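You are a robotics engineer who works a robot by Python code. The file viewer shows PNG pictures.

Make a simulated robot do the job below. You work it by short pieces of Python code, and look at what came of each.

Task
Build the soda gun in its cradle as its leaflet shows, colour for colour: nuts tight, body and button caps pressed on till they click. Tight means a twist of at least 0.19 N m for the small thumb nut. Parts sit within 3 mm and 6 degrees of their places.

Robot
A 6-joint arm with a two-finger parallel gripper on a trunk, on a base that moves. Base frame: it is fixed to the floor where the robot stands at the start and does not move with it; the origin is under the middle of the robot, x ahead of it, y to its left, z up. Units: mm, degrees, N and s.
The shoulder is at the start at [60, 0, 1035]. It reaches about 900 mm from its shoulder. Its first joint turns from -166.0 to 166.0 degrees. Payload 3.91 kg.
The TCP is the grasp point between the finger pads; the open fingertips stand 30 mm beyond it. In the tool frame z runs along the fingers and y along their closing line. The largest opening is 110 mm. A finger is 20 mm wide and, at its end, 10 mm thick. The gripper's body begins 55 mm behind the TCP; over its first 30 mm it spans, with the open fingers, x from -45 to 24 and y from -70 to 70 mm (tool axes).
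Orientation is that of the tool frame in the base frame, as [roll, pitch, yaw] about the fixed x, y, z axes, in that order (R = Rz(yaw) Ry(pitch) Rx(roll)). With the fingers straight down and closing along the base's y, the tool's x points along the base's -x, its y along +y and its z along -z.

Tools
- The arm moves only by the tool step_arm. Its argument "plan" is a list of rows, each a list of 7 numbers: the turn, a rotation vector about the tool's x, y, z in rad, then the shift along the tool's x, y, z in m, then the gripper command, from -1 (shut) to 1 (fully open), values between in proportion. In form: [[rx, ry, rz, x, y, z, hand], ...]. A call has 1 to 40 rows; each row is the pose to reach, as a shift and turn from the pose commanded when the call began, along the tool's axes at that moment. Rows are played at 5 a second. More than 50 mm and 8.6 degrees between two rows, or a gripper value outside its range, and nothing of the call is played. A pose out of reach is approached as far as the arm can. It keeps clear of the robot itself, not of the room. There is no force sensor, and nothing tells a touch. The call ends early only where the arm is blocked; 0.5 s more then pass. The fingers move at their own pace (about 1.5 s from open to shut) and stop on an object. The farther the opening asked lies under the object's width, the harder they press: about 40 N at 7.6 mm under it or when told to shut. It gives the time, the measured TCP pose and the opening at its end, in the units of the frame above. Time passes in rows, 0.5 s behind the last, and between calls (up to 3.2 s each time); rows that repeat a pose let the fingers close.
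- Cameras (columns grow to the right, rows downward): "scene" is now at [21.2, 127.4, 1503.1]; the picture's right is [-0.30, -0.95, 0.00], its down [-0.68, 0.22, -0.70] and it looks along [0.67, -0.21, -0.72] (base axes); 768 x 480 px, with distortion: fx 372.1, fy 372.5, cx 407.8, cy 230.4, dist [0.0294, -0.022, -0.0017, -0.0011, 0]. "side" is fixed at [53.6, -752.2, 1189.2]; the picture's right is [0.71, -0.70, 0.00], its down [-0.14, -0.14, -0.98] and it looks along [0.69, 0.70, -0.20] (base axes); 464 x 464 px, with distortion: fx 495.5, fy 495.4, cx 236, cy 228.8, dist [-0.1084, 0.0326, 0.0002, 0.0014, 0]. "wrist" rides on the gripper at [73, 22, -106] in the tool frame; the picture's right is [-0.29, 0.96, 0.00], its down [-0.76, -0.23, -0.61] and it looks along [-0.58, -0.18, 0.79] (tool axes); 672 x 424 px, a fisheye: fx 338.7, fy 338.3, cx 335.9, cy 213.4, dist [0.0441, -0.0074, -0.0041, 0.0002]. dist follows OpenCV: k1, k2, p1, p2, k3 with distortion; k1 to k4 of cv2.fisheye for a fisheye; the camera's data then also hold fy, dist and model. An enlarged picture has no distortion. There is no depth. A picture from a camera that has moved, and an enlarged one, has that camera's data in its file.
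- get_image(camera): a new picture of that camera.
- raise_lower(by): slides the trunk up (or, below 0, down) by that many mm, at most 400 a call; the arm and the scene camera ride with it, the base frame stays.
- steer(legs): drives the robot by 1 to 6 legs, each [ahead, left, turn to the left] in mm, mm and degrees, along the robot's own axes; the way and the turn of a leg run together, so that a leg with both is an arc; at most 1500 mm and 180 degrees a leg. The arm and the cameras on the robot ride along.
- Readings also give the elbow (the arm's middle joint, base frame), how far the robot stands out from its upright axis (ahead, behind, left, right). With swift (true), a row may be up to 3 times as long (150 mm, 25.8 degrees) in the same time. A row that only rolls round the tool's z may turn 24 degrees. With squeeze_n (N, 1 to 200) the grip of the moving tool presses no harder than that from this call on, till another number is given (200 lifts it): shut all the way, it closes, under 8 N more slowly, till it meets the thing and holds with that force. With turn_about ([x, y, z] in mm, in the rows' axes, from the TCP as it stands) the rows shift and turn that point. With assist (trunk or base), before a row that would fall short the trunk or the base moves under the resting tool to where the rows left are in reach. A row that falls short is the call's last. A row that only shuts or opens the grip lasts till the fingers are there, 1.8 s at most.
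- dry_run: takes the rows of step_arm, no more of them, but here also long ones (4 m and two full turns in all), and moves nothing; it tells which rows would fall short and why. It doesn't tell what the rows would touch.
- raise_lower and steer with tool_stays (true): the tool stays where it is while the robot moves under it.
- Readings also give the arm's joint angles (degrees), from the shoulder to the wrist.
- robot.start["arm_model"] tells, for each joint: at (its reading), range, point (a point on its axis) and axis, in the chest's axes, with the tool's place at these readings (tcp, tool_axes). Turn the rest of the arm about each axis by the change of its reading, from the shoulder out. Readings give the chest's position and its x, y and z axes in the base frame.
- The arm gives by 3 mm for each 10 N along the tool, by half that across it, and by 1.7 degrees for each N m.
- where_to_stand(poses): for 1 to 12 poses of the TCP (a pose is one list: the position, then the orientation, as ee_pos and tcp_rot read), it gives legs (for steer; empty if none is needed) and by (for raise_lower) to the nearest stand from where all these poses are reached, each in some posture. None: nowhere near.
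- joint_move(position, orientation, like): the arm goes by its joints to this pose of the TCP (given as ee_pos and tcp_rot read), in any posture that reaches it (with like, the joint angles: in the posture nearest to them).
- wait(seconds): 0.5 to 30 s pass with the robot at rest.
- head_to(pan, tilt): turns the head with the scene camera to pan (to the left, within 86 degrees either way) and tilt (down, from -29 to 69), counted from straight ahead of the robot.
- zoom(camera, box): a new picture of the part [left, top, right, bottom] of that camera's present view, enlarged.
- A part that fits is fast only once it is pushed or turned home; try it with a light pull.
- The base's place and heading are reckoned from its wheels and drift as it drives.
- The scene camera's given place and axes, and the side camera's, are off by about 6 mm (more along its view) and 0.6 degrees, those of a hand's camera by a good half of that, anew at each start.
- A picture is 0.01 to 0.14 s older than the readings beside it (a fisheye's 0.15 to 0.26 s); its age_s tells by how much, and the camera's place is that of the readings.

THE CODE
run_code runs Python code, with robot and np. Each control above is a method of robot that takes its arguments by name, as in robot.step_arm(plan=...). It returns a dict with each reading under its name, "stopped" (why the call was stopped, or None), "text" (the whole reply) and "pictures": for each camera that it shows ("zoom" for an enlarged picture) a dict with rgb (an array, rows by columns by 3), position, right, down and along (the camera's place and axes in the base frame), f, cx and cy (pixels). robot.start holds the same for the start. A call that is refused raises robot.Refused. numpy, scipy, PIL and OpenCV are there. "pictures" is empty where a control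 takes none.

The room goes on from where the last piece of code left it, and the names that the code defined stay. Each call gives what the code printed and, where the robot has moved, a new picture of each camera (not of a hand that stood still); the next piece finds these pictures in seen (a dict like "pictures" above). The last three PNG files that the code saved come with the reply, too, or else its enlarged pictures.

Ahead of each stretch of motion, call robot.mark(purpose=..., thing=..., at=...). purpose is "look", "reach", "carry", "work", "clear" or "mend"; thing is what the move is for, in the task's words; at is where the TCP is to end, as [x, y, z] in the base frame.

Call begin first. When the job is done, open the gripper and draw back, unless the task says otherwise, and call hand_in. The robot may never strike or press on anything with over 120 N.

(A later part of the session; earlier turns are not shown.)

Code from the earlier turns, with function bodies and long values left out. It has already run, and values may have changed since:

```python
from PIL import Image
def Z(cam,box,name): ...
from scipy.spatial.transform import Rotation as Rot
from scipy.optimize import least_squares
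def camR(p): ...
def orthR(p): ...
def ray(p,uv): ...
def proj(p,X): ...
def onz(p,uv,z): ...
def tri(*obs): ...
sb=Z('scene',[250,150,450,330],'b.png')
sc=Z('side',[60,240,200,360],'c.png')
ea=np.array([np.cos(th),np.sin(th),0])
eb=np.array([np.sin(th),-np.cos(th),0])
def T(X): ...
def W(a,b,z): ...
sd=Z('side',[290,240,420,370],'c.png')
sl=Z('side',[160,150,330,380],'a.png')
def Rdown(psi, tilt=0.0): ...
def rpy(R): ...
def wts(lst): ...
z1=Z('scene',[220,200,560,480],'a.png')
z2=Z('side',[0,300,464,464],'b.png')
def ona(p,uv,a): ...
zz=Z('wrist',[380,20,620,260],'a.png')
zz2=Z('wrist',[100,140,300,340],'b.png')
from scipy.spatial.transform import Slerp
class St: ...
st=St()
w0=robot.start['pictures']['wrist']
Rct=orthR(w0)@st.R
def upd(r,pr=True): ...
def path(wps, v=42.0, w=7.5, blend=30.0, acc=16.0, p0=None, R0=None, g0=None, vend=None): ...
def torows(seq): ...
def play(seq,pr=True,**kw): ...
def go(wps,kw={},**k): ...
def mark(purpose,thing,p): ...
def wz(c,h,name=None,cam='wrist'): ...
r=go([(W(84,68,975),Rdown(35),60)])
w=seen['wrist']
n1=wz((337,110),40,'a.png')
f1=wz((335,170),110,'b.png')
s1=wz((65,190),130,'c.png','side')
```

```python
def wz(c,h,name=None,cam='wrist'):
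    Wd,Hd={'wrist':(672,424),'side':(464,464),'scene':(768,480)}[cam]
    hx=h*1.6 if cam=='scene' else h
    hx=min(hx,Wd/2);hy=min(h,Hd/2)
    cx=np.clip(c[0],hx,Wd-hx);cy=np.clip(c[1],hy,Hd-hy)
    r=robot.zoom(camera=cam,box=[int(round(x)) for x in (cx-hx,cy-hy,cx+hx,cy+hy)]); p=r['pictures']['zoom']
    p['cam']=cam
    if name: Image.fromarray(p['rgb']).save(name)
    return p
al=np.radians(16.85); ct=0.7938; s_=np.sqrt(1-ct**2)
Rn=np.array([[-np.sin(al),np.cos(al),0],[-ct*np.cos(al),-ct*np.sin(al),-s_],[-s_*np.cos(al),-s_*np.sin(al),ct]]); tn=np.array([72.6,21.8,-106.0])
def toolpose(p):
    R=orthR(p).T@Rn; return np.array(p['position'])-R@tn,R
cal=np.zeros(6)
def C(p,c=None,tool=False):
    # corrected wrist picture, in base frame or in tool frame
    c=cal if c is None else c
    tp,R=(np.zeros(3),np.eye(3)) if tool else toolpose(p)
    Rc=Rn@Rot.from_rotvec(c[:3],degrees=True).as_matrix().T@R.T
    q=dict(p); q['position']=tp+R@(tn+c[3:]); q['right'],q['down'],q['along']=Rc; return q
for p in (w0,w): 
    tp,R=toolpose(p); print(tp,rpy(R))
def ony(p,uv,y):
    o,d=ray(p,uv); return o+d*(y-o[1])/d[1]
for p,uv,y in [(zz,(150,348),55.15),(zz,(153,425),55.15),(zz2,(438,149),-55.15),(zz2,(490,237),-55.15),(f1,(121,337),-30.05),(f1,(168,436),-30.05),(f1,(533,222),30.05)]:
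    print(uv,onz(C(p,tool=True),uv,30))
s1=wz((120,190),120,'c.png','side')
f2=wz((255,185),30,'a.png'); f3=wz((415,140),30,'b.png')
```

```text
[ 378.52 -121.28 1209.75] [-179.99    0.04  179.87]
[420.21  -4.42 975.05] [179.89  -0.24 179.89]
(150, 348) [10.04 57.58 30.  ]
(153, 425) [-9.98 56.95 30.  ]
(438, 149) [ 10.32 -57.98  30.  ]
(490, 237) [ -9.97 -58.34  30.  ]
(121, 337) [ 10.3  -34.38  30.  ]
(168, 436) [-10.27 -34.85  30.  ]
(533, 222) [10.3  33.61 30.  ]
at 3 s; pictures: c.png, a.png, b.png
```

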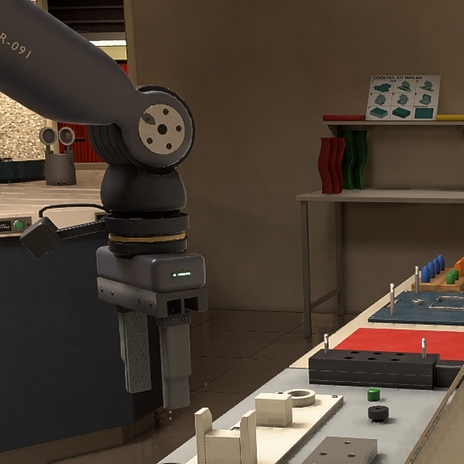

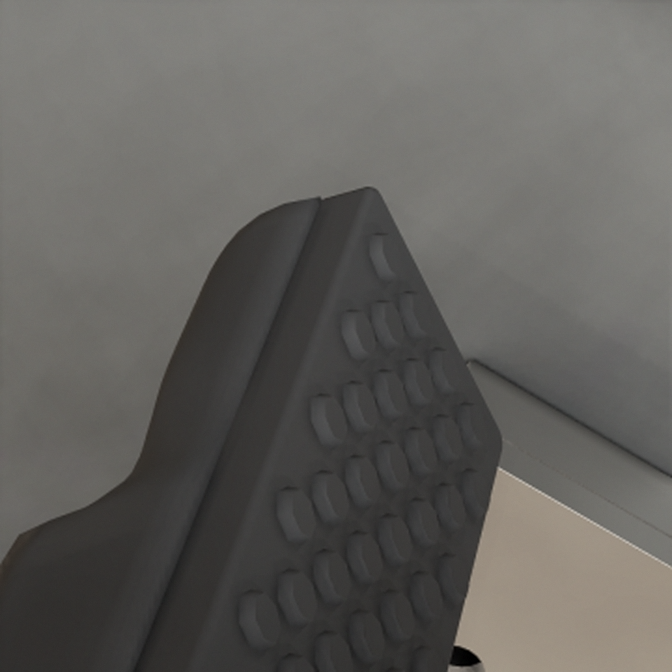

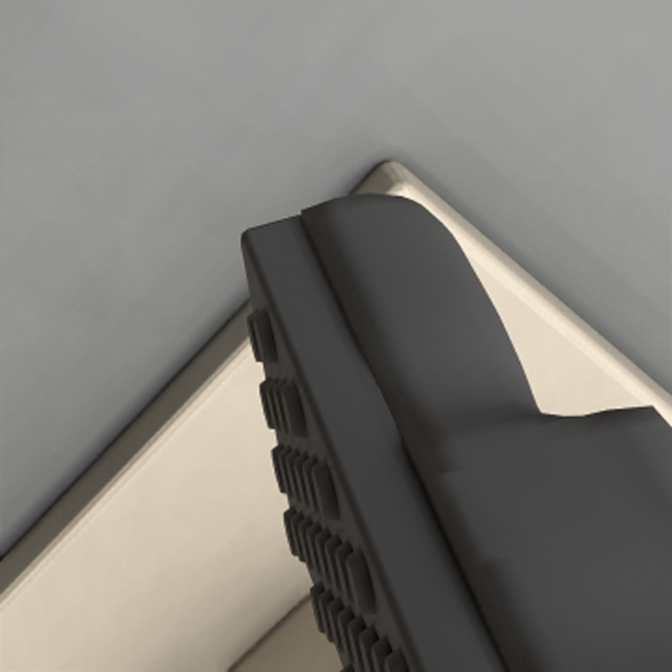

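```python
for p,uv in [(w0,(217,179)),(w0,(458,112)),(w,(260,165)),(w,(404,125)),(f2,(373,186)),(f2,(502,440)),(f3,(242,231))]:
    print(uv,onz(C(p,tool=True),uv,30))
for nm,a,b in [('screw',(112,341),(412,430)),('nozzle',(114,230),(345,200))]:
    X,e=tri((zz,a),(f1,b)); print(nm,T(X),e)
print({a:b for a,b in f1.items() if a!='rgb'})
print({a:b for a,b in s1.items() if a!='rgb'})
s2=wz((78,250),35,'c.png','side')
s3=wz((84,322),20,'b.png','side')
g1=wz((410,290),30,'a.png','scene')
```

```text
(217, 179) [  9.87 -57.69  30.  ]
(458, 112) [10.65 58.43 30.  ]
(260, 165) [ 10.23 -33.92  30.  ]
(404, 125) [10.52 33.8  30.  ]
(373, 186) [ 10.51 -34.23  30.  ]
(502, 440) [ -9.35 -34.14  30.  ]
(242, 231) [10.4  33.65 30.  ]
screw [148.8  118.76 856.57] [0.78, 0.78]
nozzle [ 82.16  67.6  886.62] [0.75, 0.75]
{'position': array([ 348.1,   17.3, 1081.4]), 'right': array([0.29, 0.96, 0.  ]), 'down': array([ 0.76, -0.23,  0.6 ]), 'along': array([ 0.58, -0.18, -0.8 ]), 'f': 940.1, 'cx': 338.8, 'cy': 474.0, 'age_s': 0.233, 'tp': array([419.6,  -4.2, 975. ]), 'tR': array([[-1.  ,  0.  , -0.01],
       [ 0.  ,  1.  ,  0.  ],
       [ 0.01,  0.  , -1.  ]]), 'cam': 'wrist'}
{'position': array([  53.6, -752.2, 1189.2]), 'right': array([ 0.71, -0.7 ,  0.  ]), 'down': array([-0.14, -0.14, -0.98]), 'along': array([ 0.69,  0.7 , -0.2 ]), 'f': 923.2, 'cx': 456.5, 'cy': 307.5, 'age_s': 0.069, 'cam': 'side'}
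at 3 s; pictures: c.png, b.png, a.png
```

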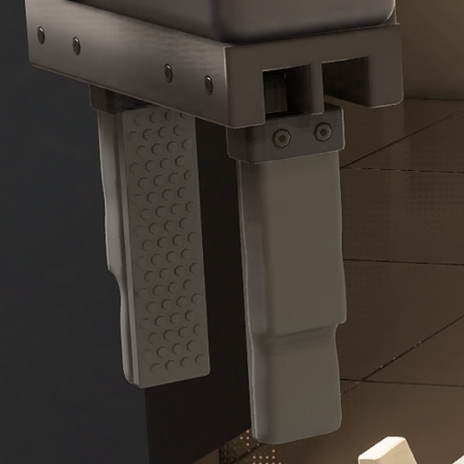

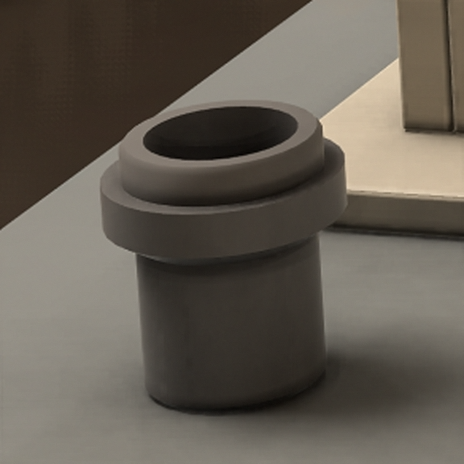

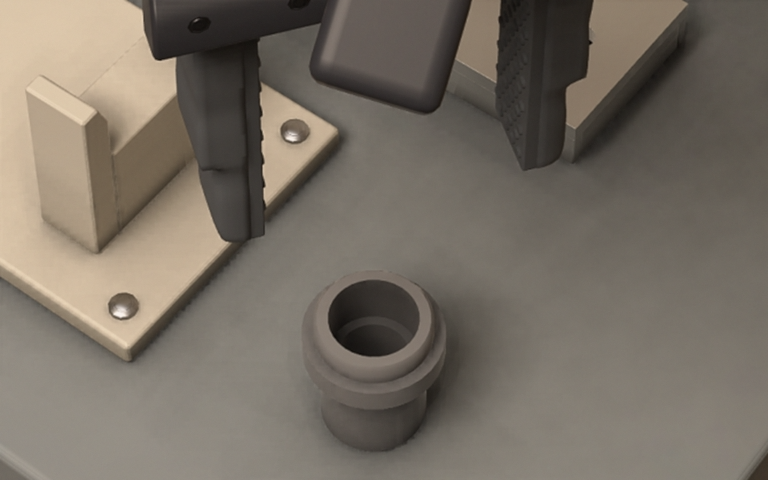

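```python
for p,c in [(sb,'scene'),(sc,'side'),(zz,'wrist'),(zz2,'wrist'),(sd,'side'),(sl,'side')]: p['cam']=c
def CF(p,c):
    R=orthR(p); q=dict(p); R2=Rot.from_rotvec(c[:3],degrees=True).as_matrix()@R
    q['position']=np.array(p['position'])+R.T@c[3:]; q['right'],q['down'],q['along']=R2; return q
obs={'scr1':[(sb,(513,337)),(sc,(226,289)),(zz,(112,341)),(f1,(412,430)),(g1,(294,131))],
'scr2':[(sb,(455,395)),(zz,(189,262)),(g1,(122,305))],
'scr3':[(sb,(225,242)),(zz,(382,463))],'scr4':[(sb,(285,197)),(sc,(370,151))],
'noz':[(sb,(540,399)),(sc,(80,274)),(zz,(114,230)),(f1,(345,200)),(n1,(341,406)),(s3,(221,133)),(g1,(373,318))],
'pR':[(zz,(7,378)),(sb,(609,305)),(sc,(318,318))],'pL':[(zz,(122,468)),(sb,(483,234)),(sc,(391,231))],
'pn1':[(zz,(53,390)),(sb,(563,296)),(sc,(313,291)),(f1,(275,541))],'pn2':[(zz,(80,412)),(sb,(533,279)),(sc,(331,270)),(f1,(355,585))],'pn3':[(zz,(107,434)),(sb,(504,262)),(sc,(349,251))],
'pf1':[(zz,(27,416)),(sb,(584,275)),(sc,(367,294)),(f1,(222,595))],'pf2':[(zz,(54,438)),(sb,(554,258)),(sc,(382,273)),(f1,(301,636))],'pf3':[(zz,(80,458)),(sb,(525,242)),(sc,(398,254))],
'nut':[(sb,(383,174)),(sc,(445,172)),(zz,(207,535))],'green':[(sb,(303,159)),(sc,(437,140))],'stud':[(sb,(162,132)),(sc,(354,44))]}
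keys=list(obs); X0=np.array([tri(*obs[k])[0] for k in keys])
tp1,R1=toolpose(w)
fo=[(zz,(150,348),1,1,0),(zz,(153,425),-1,1,0),(zz2,(438,149),1,-1,0),(zz2,(490,237),-1,-1,0),(f2,(373,186),1,-1,1),(f2,(502,440),-1,-1,1),(f3,(242,231),1,1,1),
 (s2,(140,388),1,1,1),(s2,(210,375),-1,1,1),(s2,(253,440),1,-1,1),(g1,(264,236),1,1,1),(g1,(523,170),1,-1,1)]
def CC(p,x):
    return C(p,x[:6]) if p['cam']=='wrist' else CF(p,x[6:12] if p['cam']=='scene' else x[12:18])
def res(x):
    out=[x[:3]/.35,x[3:6]/3.5,x[6:9]/.6,x[9:12]/6,x[12:15]/.6,x[15:18]/6,[(x[20]-10)/0.5,(x[21]-30)/0.5]]
    X=x[22:].reshape(-1,3)
    for k,Xk in zip(keys,X):
        for p,uv in obs[k]: out.append((proj(CC(p,x),Xk)-uv)/max(0.7,p['f']/1500))
    for p,uv,sx,sy,i in fo:
        Xt=np.array([sx*x[20],sy*x[18+i],x[21]])
        if p['cam']=='wrist': out.append((proj(C(p,x[:6],tool=True),Xt)-uv)/max(1.5,p['f']/500))
        else: out.append((proj(CC(p,x),tp1+R1@Xt)-uv)/3)
    return np.concatenate(out)
s=least_squares(res,np.r_[np.zeros(18),56,32,10,30,X0.ravel()],loss='soft_l1')
x=s.x; sig=np.sqrt(np.diag(np.linalg.inv(s.jac.T@s.jac)))
print('wrist',x[:6],sig[:6]);print('scene',x[6:12]);print('side',x[12:18]);print('fing',x[18:22],sig[18:22]);print('rms',np.sqrt(np.mean(s.fun**2)),s.fun[-24:])
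for k,Xk,sg in zip(keys,x[22:].reshape(-1,3),sig[22:].reshape(-1,3)): print(k,T(Xk),sg)
```

```text
wrist [ 0.4  -0.14  0.04 -3.18  0.41  6.33] [0.1  0.12 0.15 0.85 0.5  1.38]
scene [-0.08 -0.03  0.53 -0.45 -3.57  4.55]
side [ 0.02  0.12 -0.28  2.65 -0.97 -0.02]
fing [55.18 32.33  9.69 29.94] [0.62 0.4  0.18 0.5 ]
rms 0.7074559629307521 [-0.56 -0.44  1.26 -0.12 -0.4  -0.57  0.58 -0.98  0.09  0.06  0.34  0.94 -0.83  0.55  0.07 -0.16 -0.42 -0.74  1.42  0.32 -1.93 -0.01  1.54 -0.35]
scr1 [152.18 123.48 847.26] [0.82 0.42 1.18]
scr2 [153.52  52.05 845.21] [1.16 0.56 1.94]
scr3 [426.14  50.02 842.51] [2.71 1.73 2.83]
scr4 [424.34 121.06 845.29] [2.35 1.45 2.32]
noz [ 85.56  71.34 879.01] [0.44 0.24 0.89]
pR [106.75 194.2  854.36] [0.99 0.82 1.29]
pL [242.33 192.75 853.76] [1.33 0.8  1.59]
pn1 [142.55 178.75 854.14] [0.89 0.56 1.22]
pn2 [174.18 178.3  853.96] [1.   0.54 1.28]
pn3 [206.58 178.32 853.58] [1.2  0.74 1.46]
pf1 [142.62 208.78 854.11] [1.06 0.71 1.35]
pf2 [174.61 208.39 854.13] [1.07 0.65 1.34]
pf3 [206.46 208.27 853.55] [1.25 0.78 1.52]
nut [366.   193.47 852.01] [2.09 1.1  2.11]
green [446.61 165.44 849.11] [2.57 1.48 2.44]
stud [527.29  77.26 900.03] [3.08 2.03 2.67]
at 3 s; pictures: none, as the robot has not moved
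```

```python
cal=x[:6].copy(); calS=x[6:12].copy(); calD=x[12:18].copy()
st.pairs=[]
def look():
    p=robot.get_image(camera='wrist')['pictures']['wrist']; p['cam']='wrist'; st.w=p
    st.ap,st.aR=toolpose(p); st.pairs.append((st.p.copy(),st.R.copy(),st.ap.copy(),st.aR.copy())); return p
def rv(Ra,Rb):
    v=Rot.from_matrix(Ra@Rb.T).as_rotvec(degrees=True); return np.array([v@ea,v@eb,v[2]])
def sync(pr=True,do=True):
    p=look()
    if pr: print('actual',T(st.ap),'minus cmd',T(st.ap)-T(st.cp),'rot',rv(st.aR,st.cR))
    if do: st.cp,st.cR=st.ap.copy(),st.aR.copy()
    return p
def grip(g,n=1,**kw): return play([(st.cp.copy(),st.cR.copy(),g)]*n,**kw)
sync()
mark('reach','nozzle',W(85.6,71.3,890))
go([(W(85.6,71.3,890),Rdown(35),50)])
sync(do=False)
n2=wz((337,175),75,'a.png')
print(onz(C(n2),(336,336),879))
```

```text
actual [ 82.42  69.21 975.05] minus cmd [-1.58  1.21  0.05] rot [ 0.23 -0.13 -0.11]
t 5.0 stop None T [ 84.22  72.03 890.2 ] err [-1.38  0.73  0.2 ] rerr [-0.1  0.  -0.2] grip 51.2 q [0.7, 30.5, 0.0, 107.1, -0.1, 42.3, -0.5]
actual [ 86.08  70.88 889.96] minus cmd [ 0.48 -0.42 -0.04] rot [-0.13 -0.09 -0.08]
[417.86  -0.86 879.  ]
at 5 s; pictures: scene, wrist, side, a.png
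```

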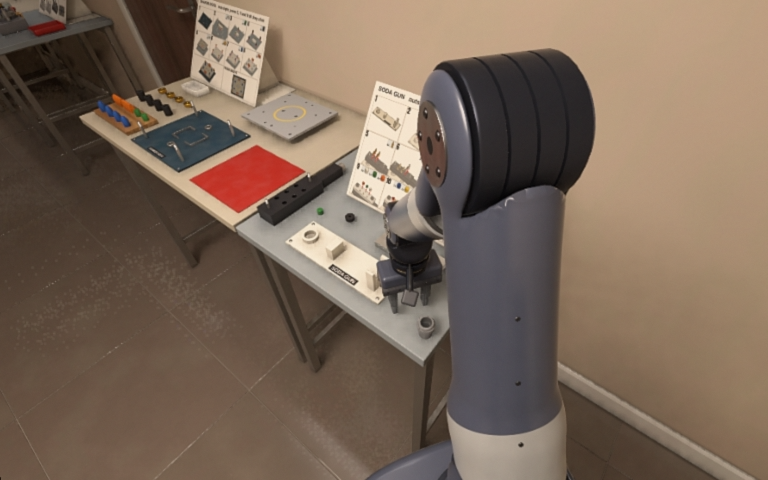

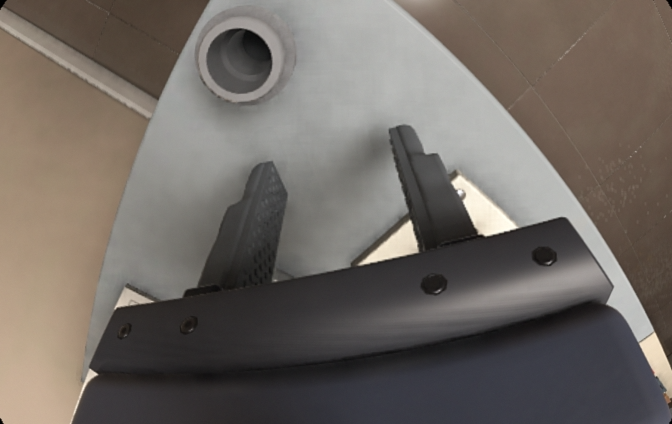

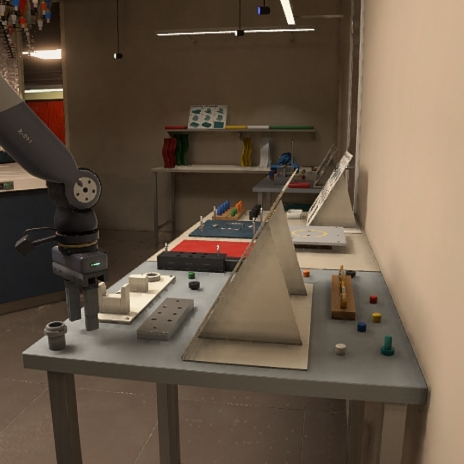

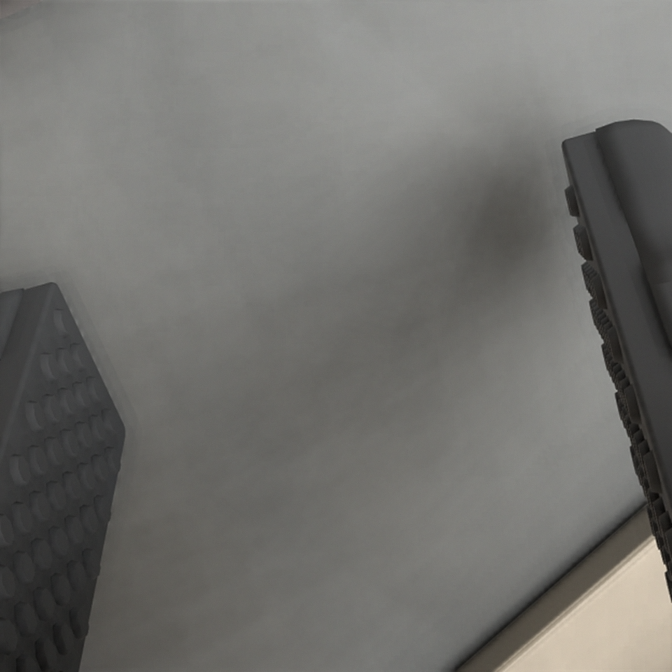

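```python
def CA(p):
    return C(p) if p['cam']=='wrist' else CF(p,calS if p['cam']=='scene' else calD)
n3=wz((245,58),56,'a.png')
s4=wz((62,325),28,'b.png','side')
g2=wz((420,315),30,'c.png','scene')
```

```text
at 5 s; pictures: a.png, b.png, c.png
```

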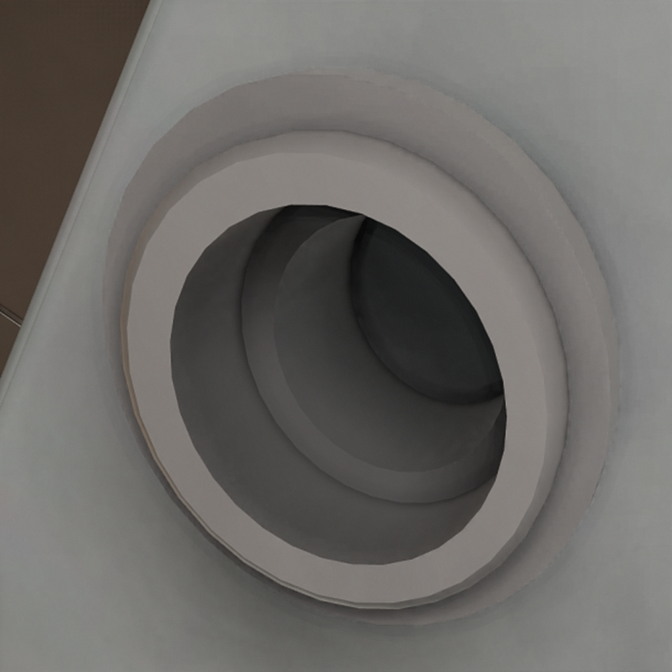

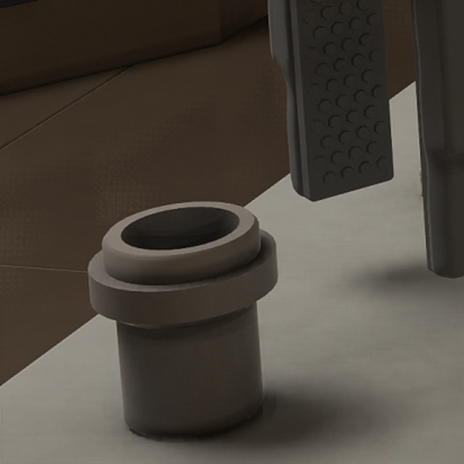

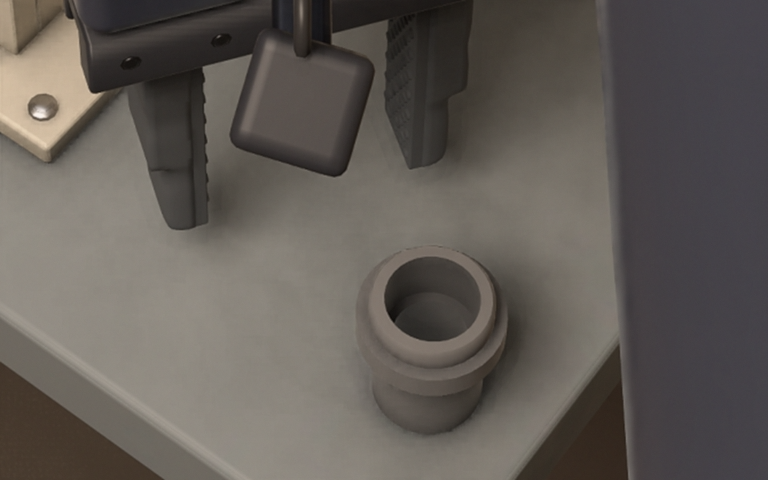

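```python
from scipy.ndimage import map_coordinates, gaussian_filter
from PIL import ImageDraw
def circ(c,r,n=72,a0=0,a1=360,R=np.eye(3)):
    t=np.radians(np.linspace(a0,a1,n,endpoint=(a1-a0)<360)); return np.array(c)+(np.c_[r*np.cos(t),r*np.sin(t),0*t])@R.T
def pproj(p,X):
    c=(np.atleast_2d(X)-np.array(p['position']))@np.array([p['right'],p['down'],p['along']]).T
    return np.c_[p['f']*c[:,0]/c[:,2]+p['cx'],p['f']*c[:,1]/c[:,2]+p['cy']]
def findedges(p,P,srch,pol=0,sg=1.2):
    if '_g' not in p: p['_g']=gaussian_filter(np.sqrt(p['rgb'].astype(float)+8)*16,(sg,sg,0))
    U=pproj(p,P); t=np.gradient(U,axis=0); t/=np.linalg.norm(t,axis=1)[:,None]+1e-9; N=np.c_[t[:,1],-t[:,0]]
    ss=np.arange(-srch,srch+.01,.5); Q=U[:,None]+ss[None,:,None]*N[:,None]
    I=np.stack([sum(map_coordinates(p['_g'][...,k],[Q[...,1]+o*t[:,None,1],Q[...,0]+o*t[:,None,0]],order=1,mode='nearest') for o in(-2,0,2))/3 for k in range(3)],-1)
    G=np.gradient(I,axis=1)*2; M=np.linalg.norm(G,axis=2)
    if pol: M=M*(np.sign(G.sum(2))==pol)
    k=np.argmax(M*np.exp(-0.5*(ss/srch)**2),axis=1); i=np.arange(len(U)); kk=np.clip(k,1,len(ss)-2)
    a,b,c=M[i,kk-1],M[i,kk],M[i,kk+1]; d=np.clip(0.5*(a-c)/(a-2*b+c-1e-9),-1,1)
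    E=U+(ss[kk]+d*.5)[:,None]*N; H,Wd=p['rgb'].shape[:2]
    ok=(k==kk)&(b>1.0)&(E[:,0]>2)&(E[:,0]<Wd-3)&(E[:,1]>2)&(E[:,1]<H-3)
    return E,N,ok*np.minimum(1,b/4)
def efit(model,x0,srch=(14,7,3.5,3),prior=None,draw=None,pr=True):
    # model(x)-> list of (corrected picture, 3D points, polarity)
    x=np.array(x0,float); cache={}
    for s_ in srch:
        m=model(x); D=[]
        for p,P,pol in m:
            k=id(p['rgb'])
            if k in cache: p['_g']=cache[k]
            D.append(findedges(p,P,s_,pol)); cache[k]=p['_g']
        def f(x):
            o=[((pproj(p,P)-E)*N).sum(1)*wt for (p,P,pol),(E,N,wt) in zip(model(x),D)]
            if prior is not None: o.append(np.atleast_1d(prior(x)))
            return np.concatenate(o)
        s=least_squares(f,x,loss='cauchy',f_scale=max(.7,s_/5)); x=s.x
    if pr: print('fit',x,'med res',round(float(np.median(np.abs(s.fun[s.fun!=0]))),2),'n',int((s.fun!=0).sum()),'/',len(s.fun))
    if draw: overlay(model(x),draw)
    return x
def overlay(m,name,col=(255,0,0)):
    ims={}
    for p,P,pol in m:
        k=id(p['rgb'])
        if k not in ims: ims[k]=Image.fromarray(p['rgb']).copy()
        d=ImageDraw.Draw(ims[k])
        for u in pproj(p,P): d.ellipse([u[0]-.8,u[1]-.8,u[0]+.8,u[1]+.8],fill=col)
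    L=list(ims.values()); o=Image.new('RGB',(sum(i.width for i in L),max(i.height for i in L))); x=0
    for i in L: o.paste(i,(x,0)); x+=i.width
    o.save(name)
X,e=tri((CA(n3),(338,385)),(CA(s4),(182,226)),(CA(g2),(433,299))); print(T(X),e)
A3,A4,A2=CA(n3),CA(s4),CA(g2)
xn=efit(lambda x:[(p,circ(W(x[0],x[1],x[2]),x[3]),0) for p in (A3,A4,A2)],list(T(X))+[11.3],draw='a.png')
efit(lambda x:[(A3,circ(W(x[0],x[1],879),x[2]),0)],list(xn[:2])+[11.3])
A1=CA(n1); efit(lambda x:[(A1,circ(W(x[0],x[1],879),x[2]),0)],[85.6,71.3,11.3])
```

```text
[ 29.6   50.99 879.41] [0.93, 0.44, 0.93]
fit [ 30.54  50.84 879.11  11.31] med res 0.41 n 183 / 216
fit [30.54 50.88 11.32] med res 0.17 n 72 / 72
fit [85.72 71.78 11.26] med res 0.14 n 72 / 72
at 5 s; pictures: a.png
```

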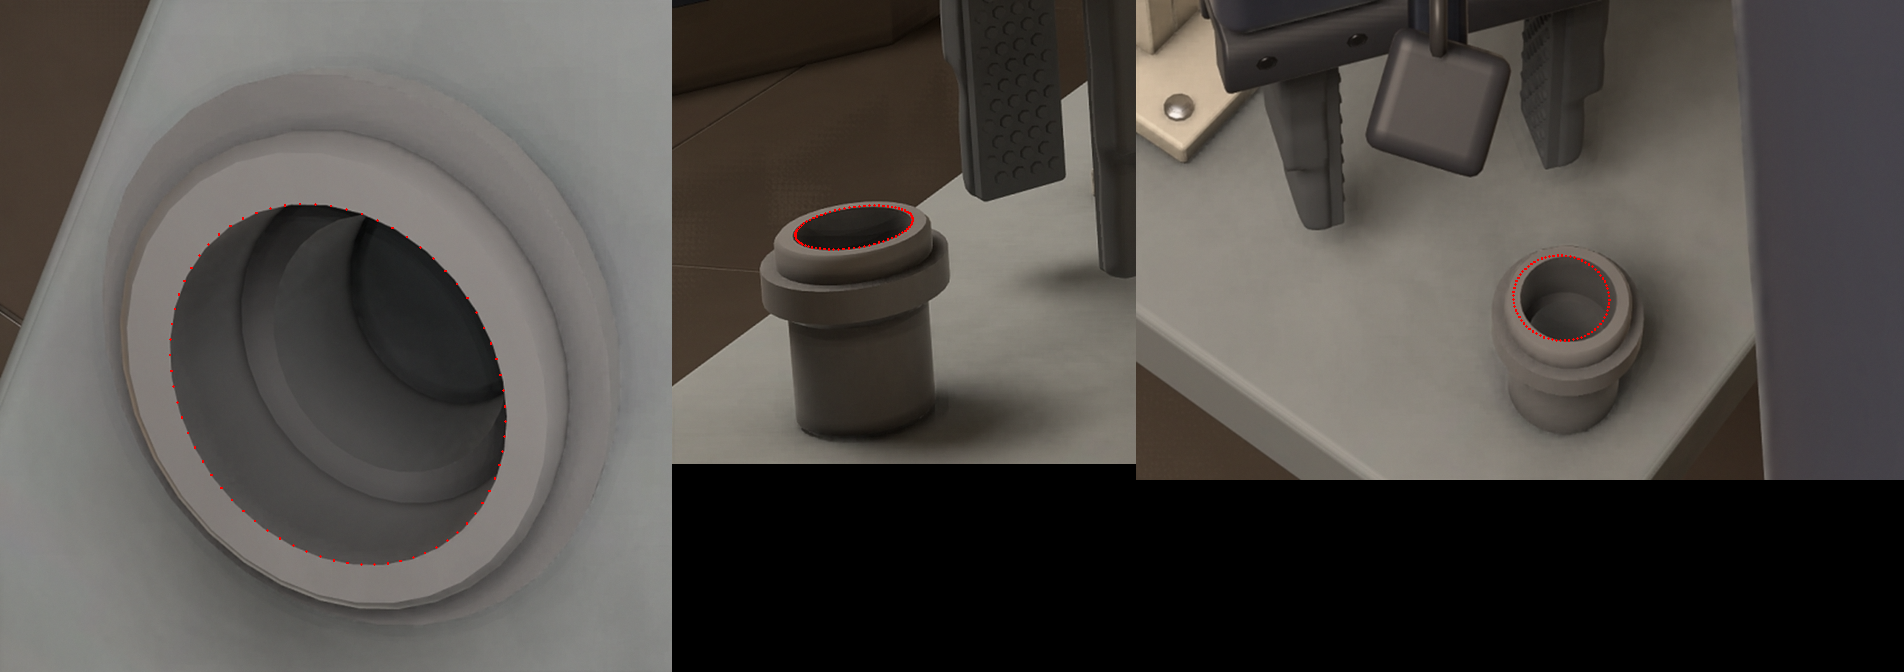

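```python
sync()
mark('mend','nozzle',W(30.5,50.9,890))
go([(W(80,69,922),None,56),(W(30.5,50.9,922),Rdown(35),56),(W(30.5,50.9,890),None,52)],blend=10,v=30)
sync(do=False)
n4=wz((337,185),70,'a.png')
```

```text
actual [ 86.08  70.88 889.96] minus cmd [ 0.48 -0.42 -0.04] rot [-0.13 -0.09 -0.08]
t 6.7 stop None T [ 28.92  51.62 888.7 ] err [-1.58  0.72 -1.3 ] rerr [-0.1 -0.1 -0.2] grip 52.6 q [3.7, 24.7, 0.0, 117.6, -0.1, 37.6, -3.5]
actual [ 29.65  51.24 888.84] minus cmd [-0.85  0.34 -1.16] rot [-0.23  0.12 -0.12]
at 7 s; pictures: scene, wrist, side, a.png
```

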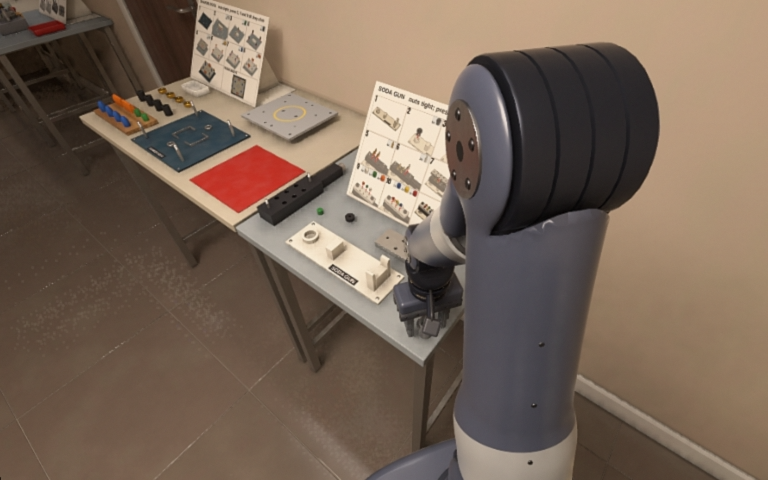

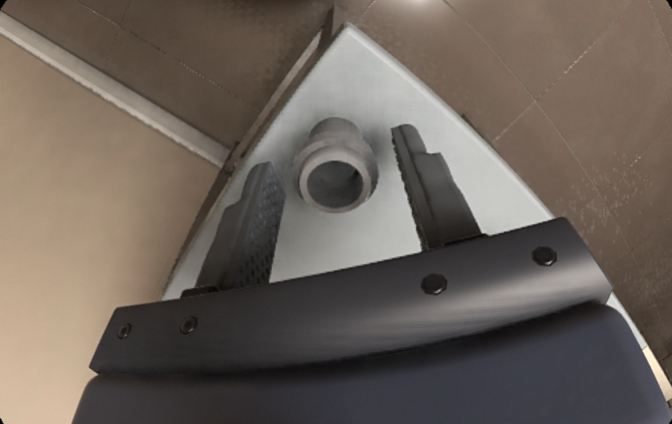

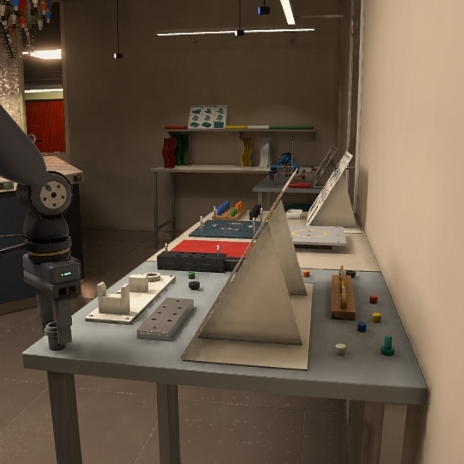

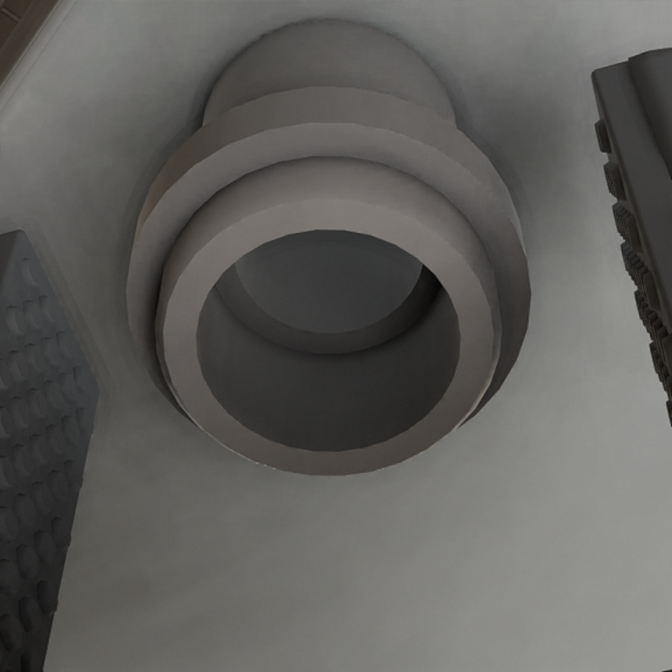

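```python
A5=CA(n4)
xn=efit(lambda x:[(p,circ(W(x[0],x[1],x[2]),x[3]),0) for p in (A3,A5)],[30.5,50.9,879.5,11.3])
xn1=efit(lambda x:[(p,circ(W(x[0],x[1],xn[2]),x[2]),0) for p in (A5,)],[30.5,50.9,11.3])
print('in tool',st.aR.T@(W(*xn[:3])-st.ap))
mark('reach','nozzle',st.cp)
grip(0,squeeze_n=25)
sync(do=False)
n5=wz((337,175),70,'a.png')
A6=C(n5,tool=True)
xt=efit(lambda x:[(A6,circ(x[:3],xn[3]),0)],st.aR.T@(W(*xn[:3])-st.ap),draw='b.png')
```

```text
fit [ 30.6   50.68 879.6   11.26] med res 0.24 n 101 / 144
fit [30.04 50.76 11.72] med res 0.79 n 32 / 72
in tool [-0.42  1.03  9.23]
t 8.0 stop None T [ 30.54  51.05 888.6 ] err [ 0.04  0.15 -1.4 ] rerr [-0.2 -0.1 -0.2] grip 34.6 q [3.6, 24.8, 0.0, 117.5, -0.3, 37.5, -3.2]
actual [ 31.2   50.55 888.24] minus cmd [ 0.7  -0.35 -1.76] rot [-0.19 -0.07 -0.12]
fit [-0.34 -0.05  9.94] med res 0.18 n 72 / 72
at 8 s; pictures: scene, wrist, side, a.png, b.png
```

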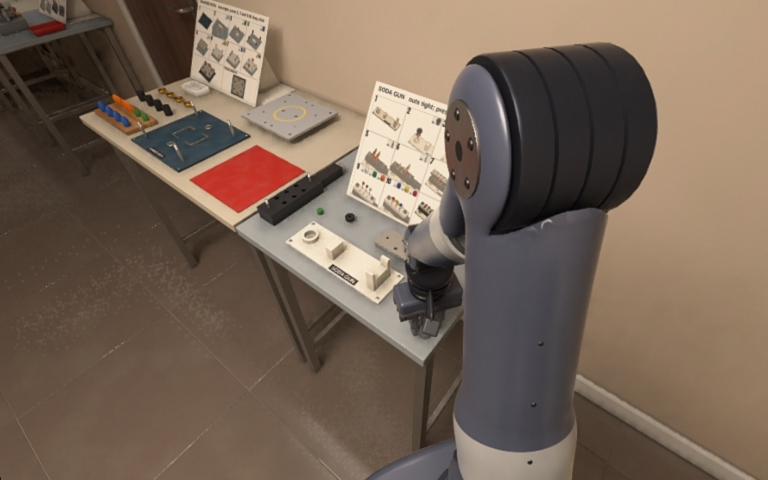

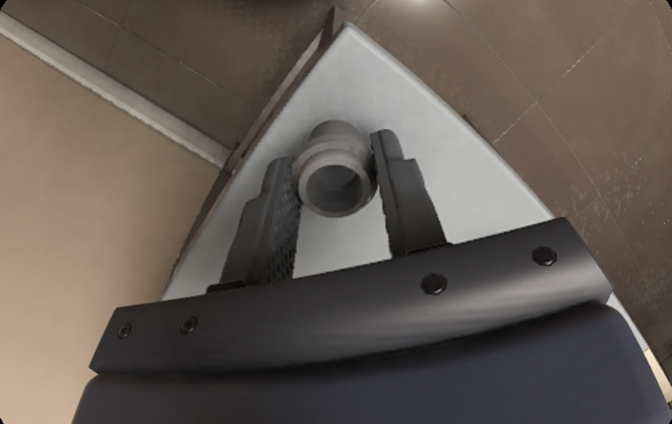

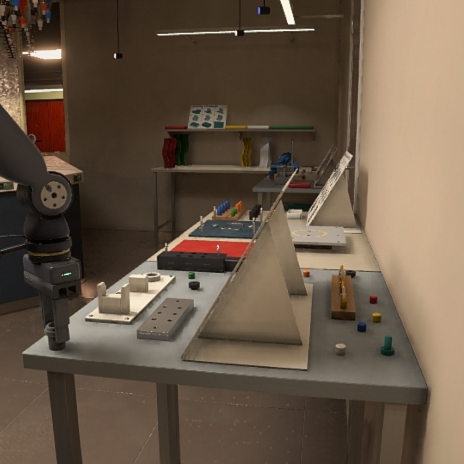

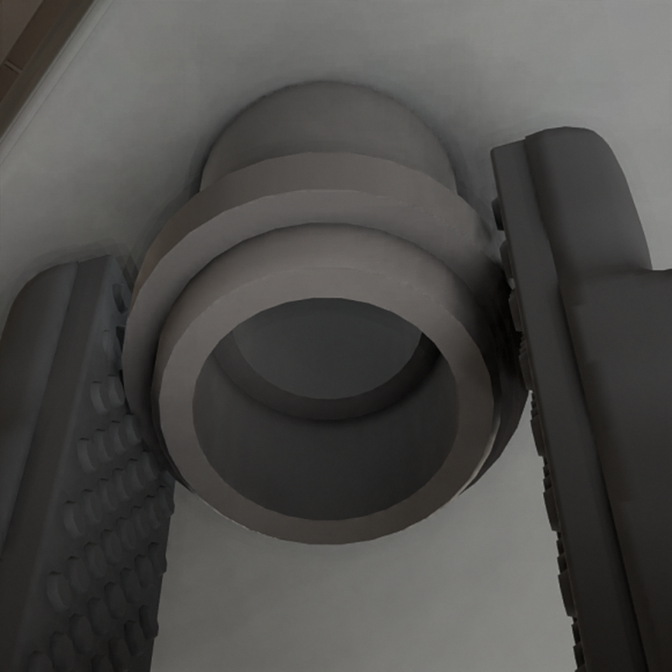

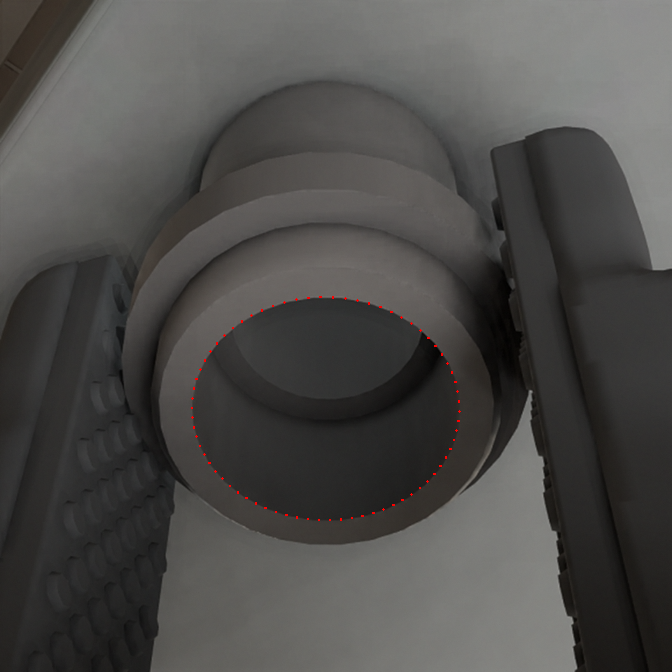

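```python
A5t=C(n4,tool=True)
xt4=efit(lambda x:[(A5t,circ(x[:3],xn[3]),0)],onz(A5t,(329,340),10),srch=(25,14,7,3))
print(T(toolpose(n4)[0]+toolpose(n4)[1]@xt4),T(toolpose(n5)[0]+toolpose(n5)[1]@xt))
for p,R,ap,aR in st.pairs: print(T(p)-T(ap),rv(R,aR))
for l in st.log: print(l[0]['joint angles'],l[0]['chest position'],l[0]['elbow'],l[0]['robot x, y, heading'])
# model FK
am=robot.start['arm_model']
def FK(q,full=False):
    M=np.eye(4); pts=[]
    for i in range(7):
        ax=np.array(am['axis'][i]); pt=np.array(am['point'][i]); pts.append((M@np.r_[pt,1])[:3])
        if np.linalg.norm(ax)<.5: continue
        Rr=Rot.from_rotvec(ax/np.linalg.norm(ax)*np.radians(q[i]-am['at'][i])).as_matrix(); Mi=np.eye(4);Mi[:3,:3]=Rr;Mi[:3,3]=pt-Rr@pt; M=M@Mi
    p=(M@np.r_[am['tcp'],1])[:3]; R=M[:3,:3]@np.array(am['tool_axes']).T
    return (p,R,np.array(pts)) if full else (p,R)
for l in st.log:
    p,R=FK(l[0]['joint angles']); A=np.array(l[0]['chest axes']).T; print(T(A@p+l[0]['chest position']),T(l[0]['ee_pos']))
```

```text
fit [-0.34  0.09 12.91] med res 0.17 n 72 / 72
[ 30.    51.42 875.93] [ 31.44  50.81 878.3 ]
[-0.38 -0.53 -0.05] [ 0.02 -0.06  0.01]
[-1.86  1.15  0.24] [ 0.04  0.03 -0.12]
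[-1.86  1.15  0.24] [ 0.04  0.03 -0.12]
[-0.73  0.38 -0.14] [ 0.09 -0.1  -0.08]
[-0.66  0.5   0.36] [-0.03  0.03 -0.08]
[0.7, 19.6, 0.0, 103.2, 0.1, 57.5, -0.7] [0.2, 0.9, 1034.0] [154.0, -0.0, 1385.8] [2.7, -0.2, -0.1]
[0.7, 30.5, 0.0, 107.1, -0.1, 42.3, -0.5] [0.4, 0.8, 1034.0] [219.1, -1.5, 1361.4] [2.7, -0.2, -0.1]
[3.7, 24.7, 0.0, 117.6, -0.1, 37.6, -3.5] [0.3, 0.8, 1034.0] [182.7, -7.4, 1379.5] [2.7, -0.2, -0.1]
[3.6, 24.8, 0.0, 117.5, -0.3, 37.5, -3.2] [0.2, 0.8, 1034.0] [183.1, -6.7, 1380.4] [2.7, -0.2, -0.1]
[ 81.96  67.6  974.85] [ 82.04  68.68 975.  ]
[ 85.54  70.98 889.54] [ 84.22  72.03 890.2 ]
[ 29.69  50.61 888.13] [ 28.92  51.62 888.7 ]
[ 30.43  51.08 887.95] [ 30.54  51.05 888.6 ]
at 8 s; pictures: none, as the robot has not moved
```

```python
for i in range(3):
    n6=wz((337,175),70); A7=C(n6,tool=True)
    efit(lambda x:[(A7,circ(x[:3],xn[3]),0)],xt); print(n6['position'],n6['age_s'])
print([ (p['age_s']) for p in (n1,n3,n4,n5)])
rg=wz((311,236),15,'a.png','scene'); rd=wz((152,278),15,'b.png','side')
```

```text
fit [-0.33 -0.05  9.94] med res 0.18 n 72 / 72
[294.9   3.8 994.1] 0.22
fit [-0.34 -0.05  9.94] med res 0.17 n 72 / 72
[294.9   3.8 994.1] 0.22
fit [-0.34 -0.05  9.94] med res 0.18 n 72 / 72
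[294.9   3.8 994.1] 0.22
[0.233, 0.214, 0.218, 0.22]
at 8 s; pictures: a.png, b.png
```

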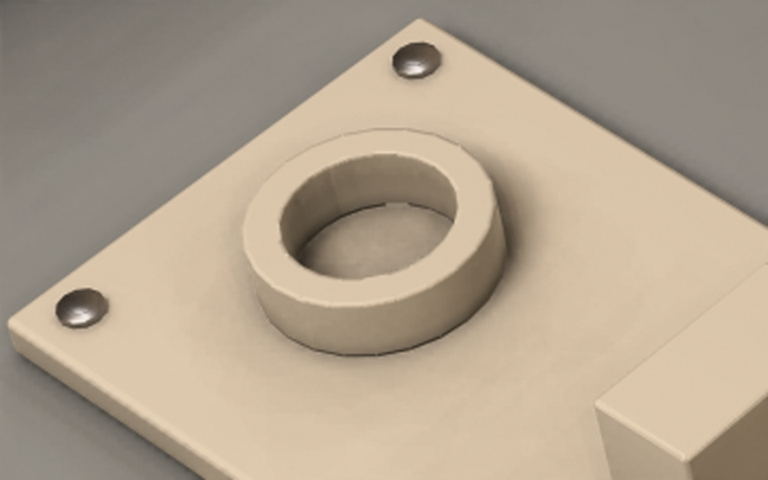

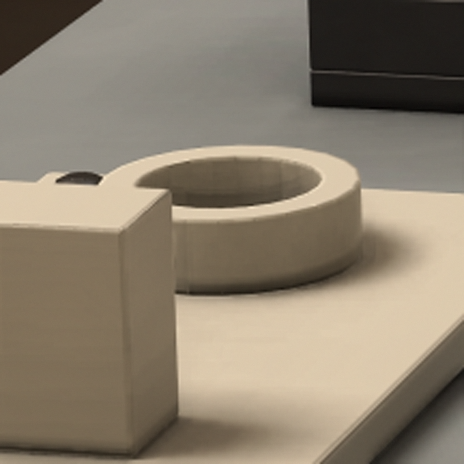

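```python
def path(wps,v=42.,w=7.5,blend=30.,acc=16.,tail=1.0,hold=1,gl=0.85):
    P=[st.cp];Rs=[st.cR];G=[st.g]
    for p,R,g in wps:
        P.append(P[-1] if p is None else np.array(p,float));Rs.append(Rs[-1] if R is None else R);G.append(G[-1] if g is None else g)
    L=[max(np.linalg.norm(P[i+1]-P[i]),np.degrees(Rot.from_matrix(Rs[i].T@Rs[i+1]).magnitude())*v/w,1e-3) for i in range(len(P)-1)]
    s=np.r_[0,np.cumsum(L)]; P=np.array(P); sl=Slerp(s,Rot.from_matrix(np.array(Rs))); tot=s[-1]
    u=np.linspace(0,tot,4001); vv=np.minimum(v,np.minimum(np.sqrt(2*acc*(u+1e-9)),np.sqrt(2*acc*0.7*(tot-u)+.64)))
    if tail: vv=np.minimum(vv,tail*(tot-u)+0.8)
    t=np.r_[0,np.cumsum(2*np.diff(u)/(vv[1:]+vv[:-1]))]; n=max(1,int(np.ceil(t[-1])))
    us=np.interp(np.arange(1,n+1)*t[-1]/n,t,u); us[-1]=tot; out=[]
    for x in us:
        h=min(blend,x,tot-x); xs=np.clip(x+np.linspace(-h,h,9),0,tot)
        p=np.array([np.interp(xs,s,P[:,k]).mean() for k in range(3)])
        out.append((p,sl(xs).mean().as_matrix(),float(np.interp(x,s,G))))
    return out+[out[-1]]*hold
X,e=tri((CA(rg),(368,217)),(CA(rd),(230,183))); print(T(X),e); ring=T(X)
st.cp=(st.cp+st.ap)/2
mark('carry','nozzle',W(ring[0],ring[1],897))
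go([(W(35,52,975),None,None),(W(250,78,980),Rdown(15),None),(W(ring[0],ring[1],965),Rdown(0),None),(W(ring[0],ring[1],938),None,None)])
sync(do=False)
r1=wz((337,140),70,'a.png')
```

```text
[393.45  85.06 856.44] [0.05, 0.05]
t 11.5 stop None T [392.16  86.23 939.6 ] err [-1.29  1.17  1.6 ] rerr [ 0.07 -0.44  0.1 ] grip 34.6 q [-14.3, 63.8, 0.0, 34.3, 0.0, 81.5, -20.8]
actual [393.02  85.83 939.18] minus cmd [-0.43  0.76  1.18] rot [-0.19  0.16  0.12]
at 12 s; pictures: scene, wrist, side, a.png
```

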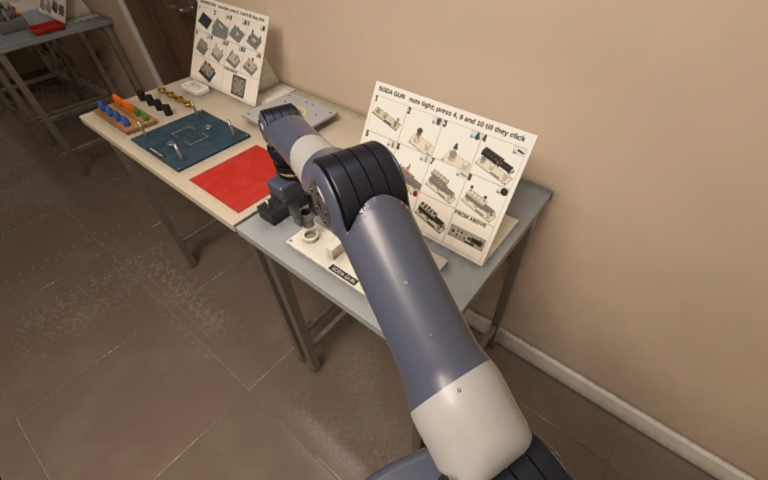

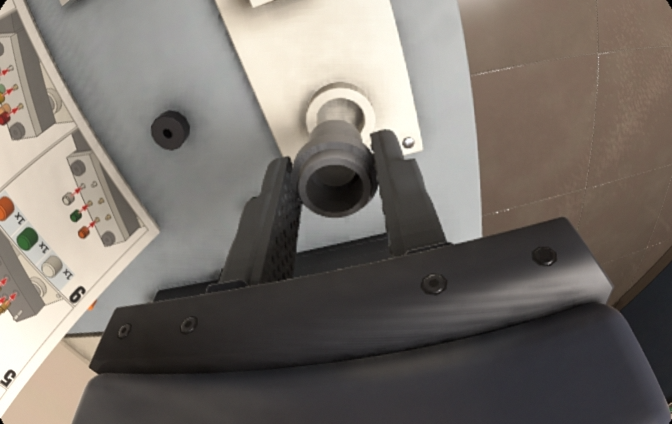

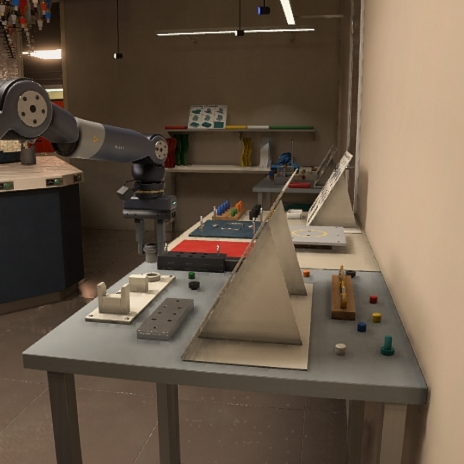

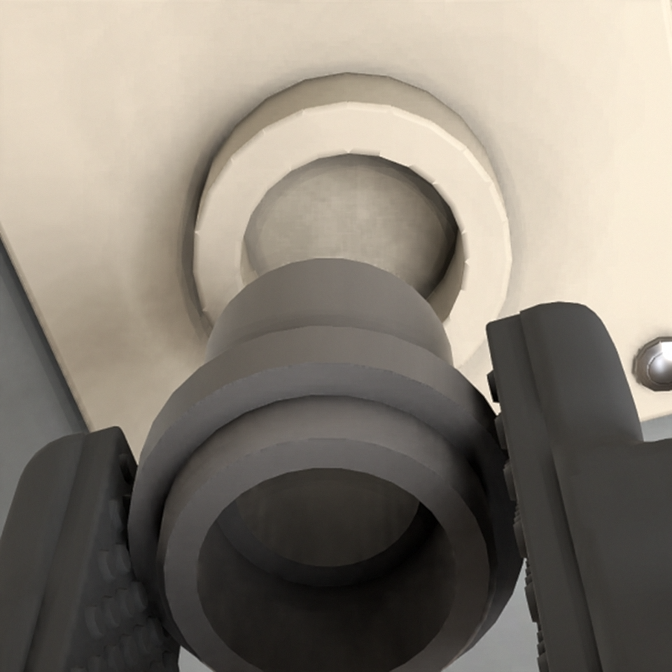

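```python
B1=CA(r1); B2=CA(rd); B3=CA(rg)
def arcT(c,r,a0,a1,n=48,R=None):
    # arc around vertical axis; angle 0 = toward the wrist camera side (tool +x)
    return circ(c,r,n,a0,a1,st.aR if R is None else R)
def hR(R):
    x=R[:,0].copy(); x[2]=0; x/=np.linalg.norm(x); z=np.array([0,0,-1.]); return np.c_[x,np.cross(z,x),z]
H=hR(st.aR)
X0=T(onz(B1,(355,255),856.5)); print(X0)
xr=efit(lambda x:[(B1,circ(W(x[0],x[1],856.5),x[2],48,-75,105,H),0),(B1,circ(W(x[0],x[1],856.5),x[3],48,-75,105,H),0)],[X0[0],X0[1],14,20],srch=(20,10,5,3),draw='a.png')
B1t=C(r1,tool=True)
xf=efit(lambda x:[(B1t,circ([x[0],x[1],x[3]],x[2],48,-50,80),0)],[-.3,0,13,51],prior=lambda x:[(x[0]+.34)*30])
efit(lambda x:[(B1t,circ(x[:3],xn[3],48,-100,130),0)],xt)
s5=wz((150,255),30,'b.png','side')
lf=wz((478,150),38,'c.png','scene')
```

```text
[394.19  83.18 856.5 ]
fit [395.38  83.94  13.99  19.93] med res 0.29 n 96 / 96
fit [-0.34 -0.13 13.45 49.15] med res 0.15 n 49 / 49
fit [-0.3  -0.03  9.9 ] med res 0.15 n 48 / 48
at 12 s; pictures: a.png, b.png, c.png
```

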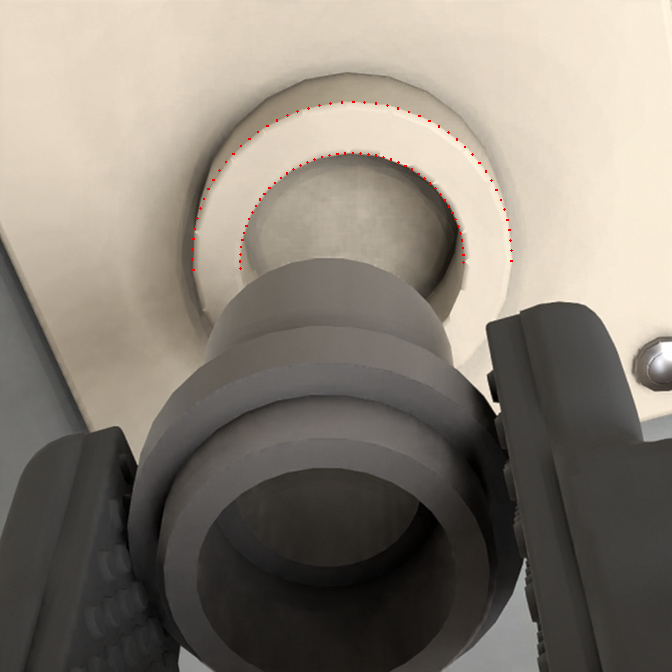

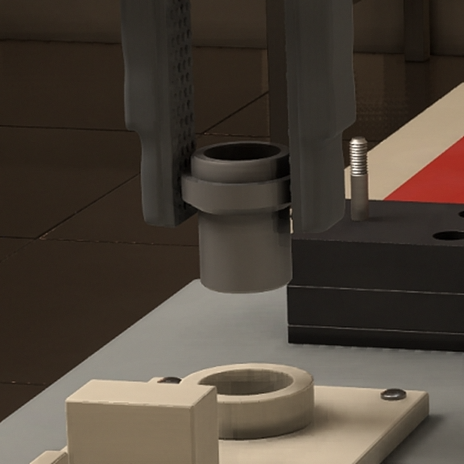

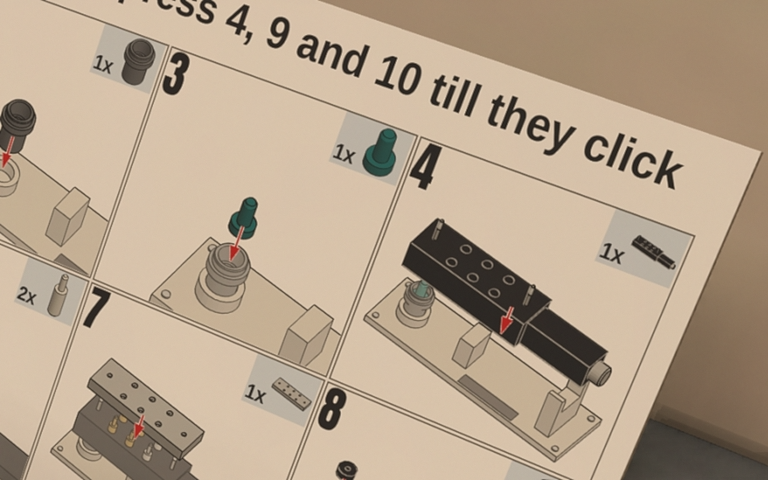

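```python
def shift(ref,target):
    # commanded TCP that puts tool-frame point ref on world point target
    return st.cp+(np.array(target)-(st.ap+st.aR@np.array(ref,float)))
foot=np.array([-.34,-.1,49.5])
print('foot now',T(st.ap+st.aR@foot))
go([(shift(foot,W(xr[0],xr[1],860.5)),None,None)])
sync(do=False)
r2=wz((337,140),60); B4=CA(r2); H=hR(st.aR)
xr2=efit(lambda x:[(B4,circ(W(x[0],x[1],856.5),19.93,48,-65,95,H),0)],xr[:2],srch=(10,5,3),draw='a.png')
print('foot now',T(st.ap+st.aR@foot))
s5=wz((150,270),20,'b.png','side')
```

```text
foot now [393.51  86.09 889.68]
t 13.0 stop None T [396.66  82.42 910.4 ] err [ 1.34 -0.49  1.58] rerr [ 0.07 -0.44  0.1 ] grip 34.6 q [-14.7, 65.8, 0.0, 35.5, 0.0, 78.3, -20.4]
actual [395.77  82.53 909.61] minus cmd [ 0.45 -0.39  0.79] rot [-0.2   0.26  0.11]
fit [395.85  84.52] med res 0.55 n 45 / 48
foot now [396.34  82.8  860.11]
at 13 s; pictures: scene, wrist, side, a.png, b.png
```

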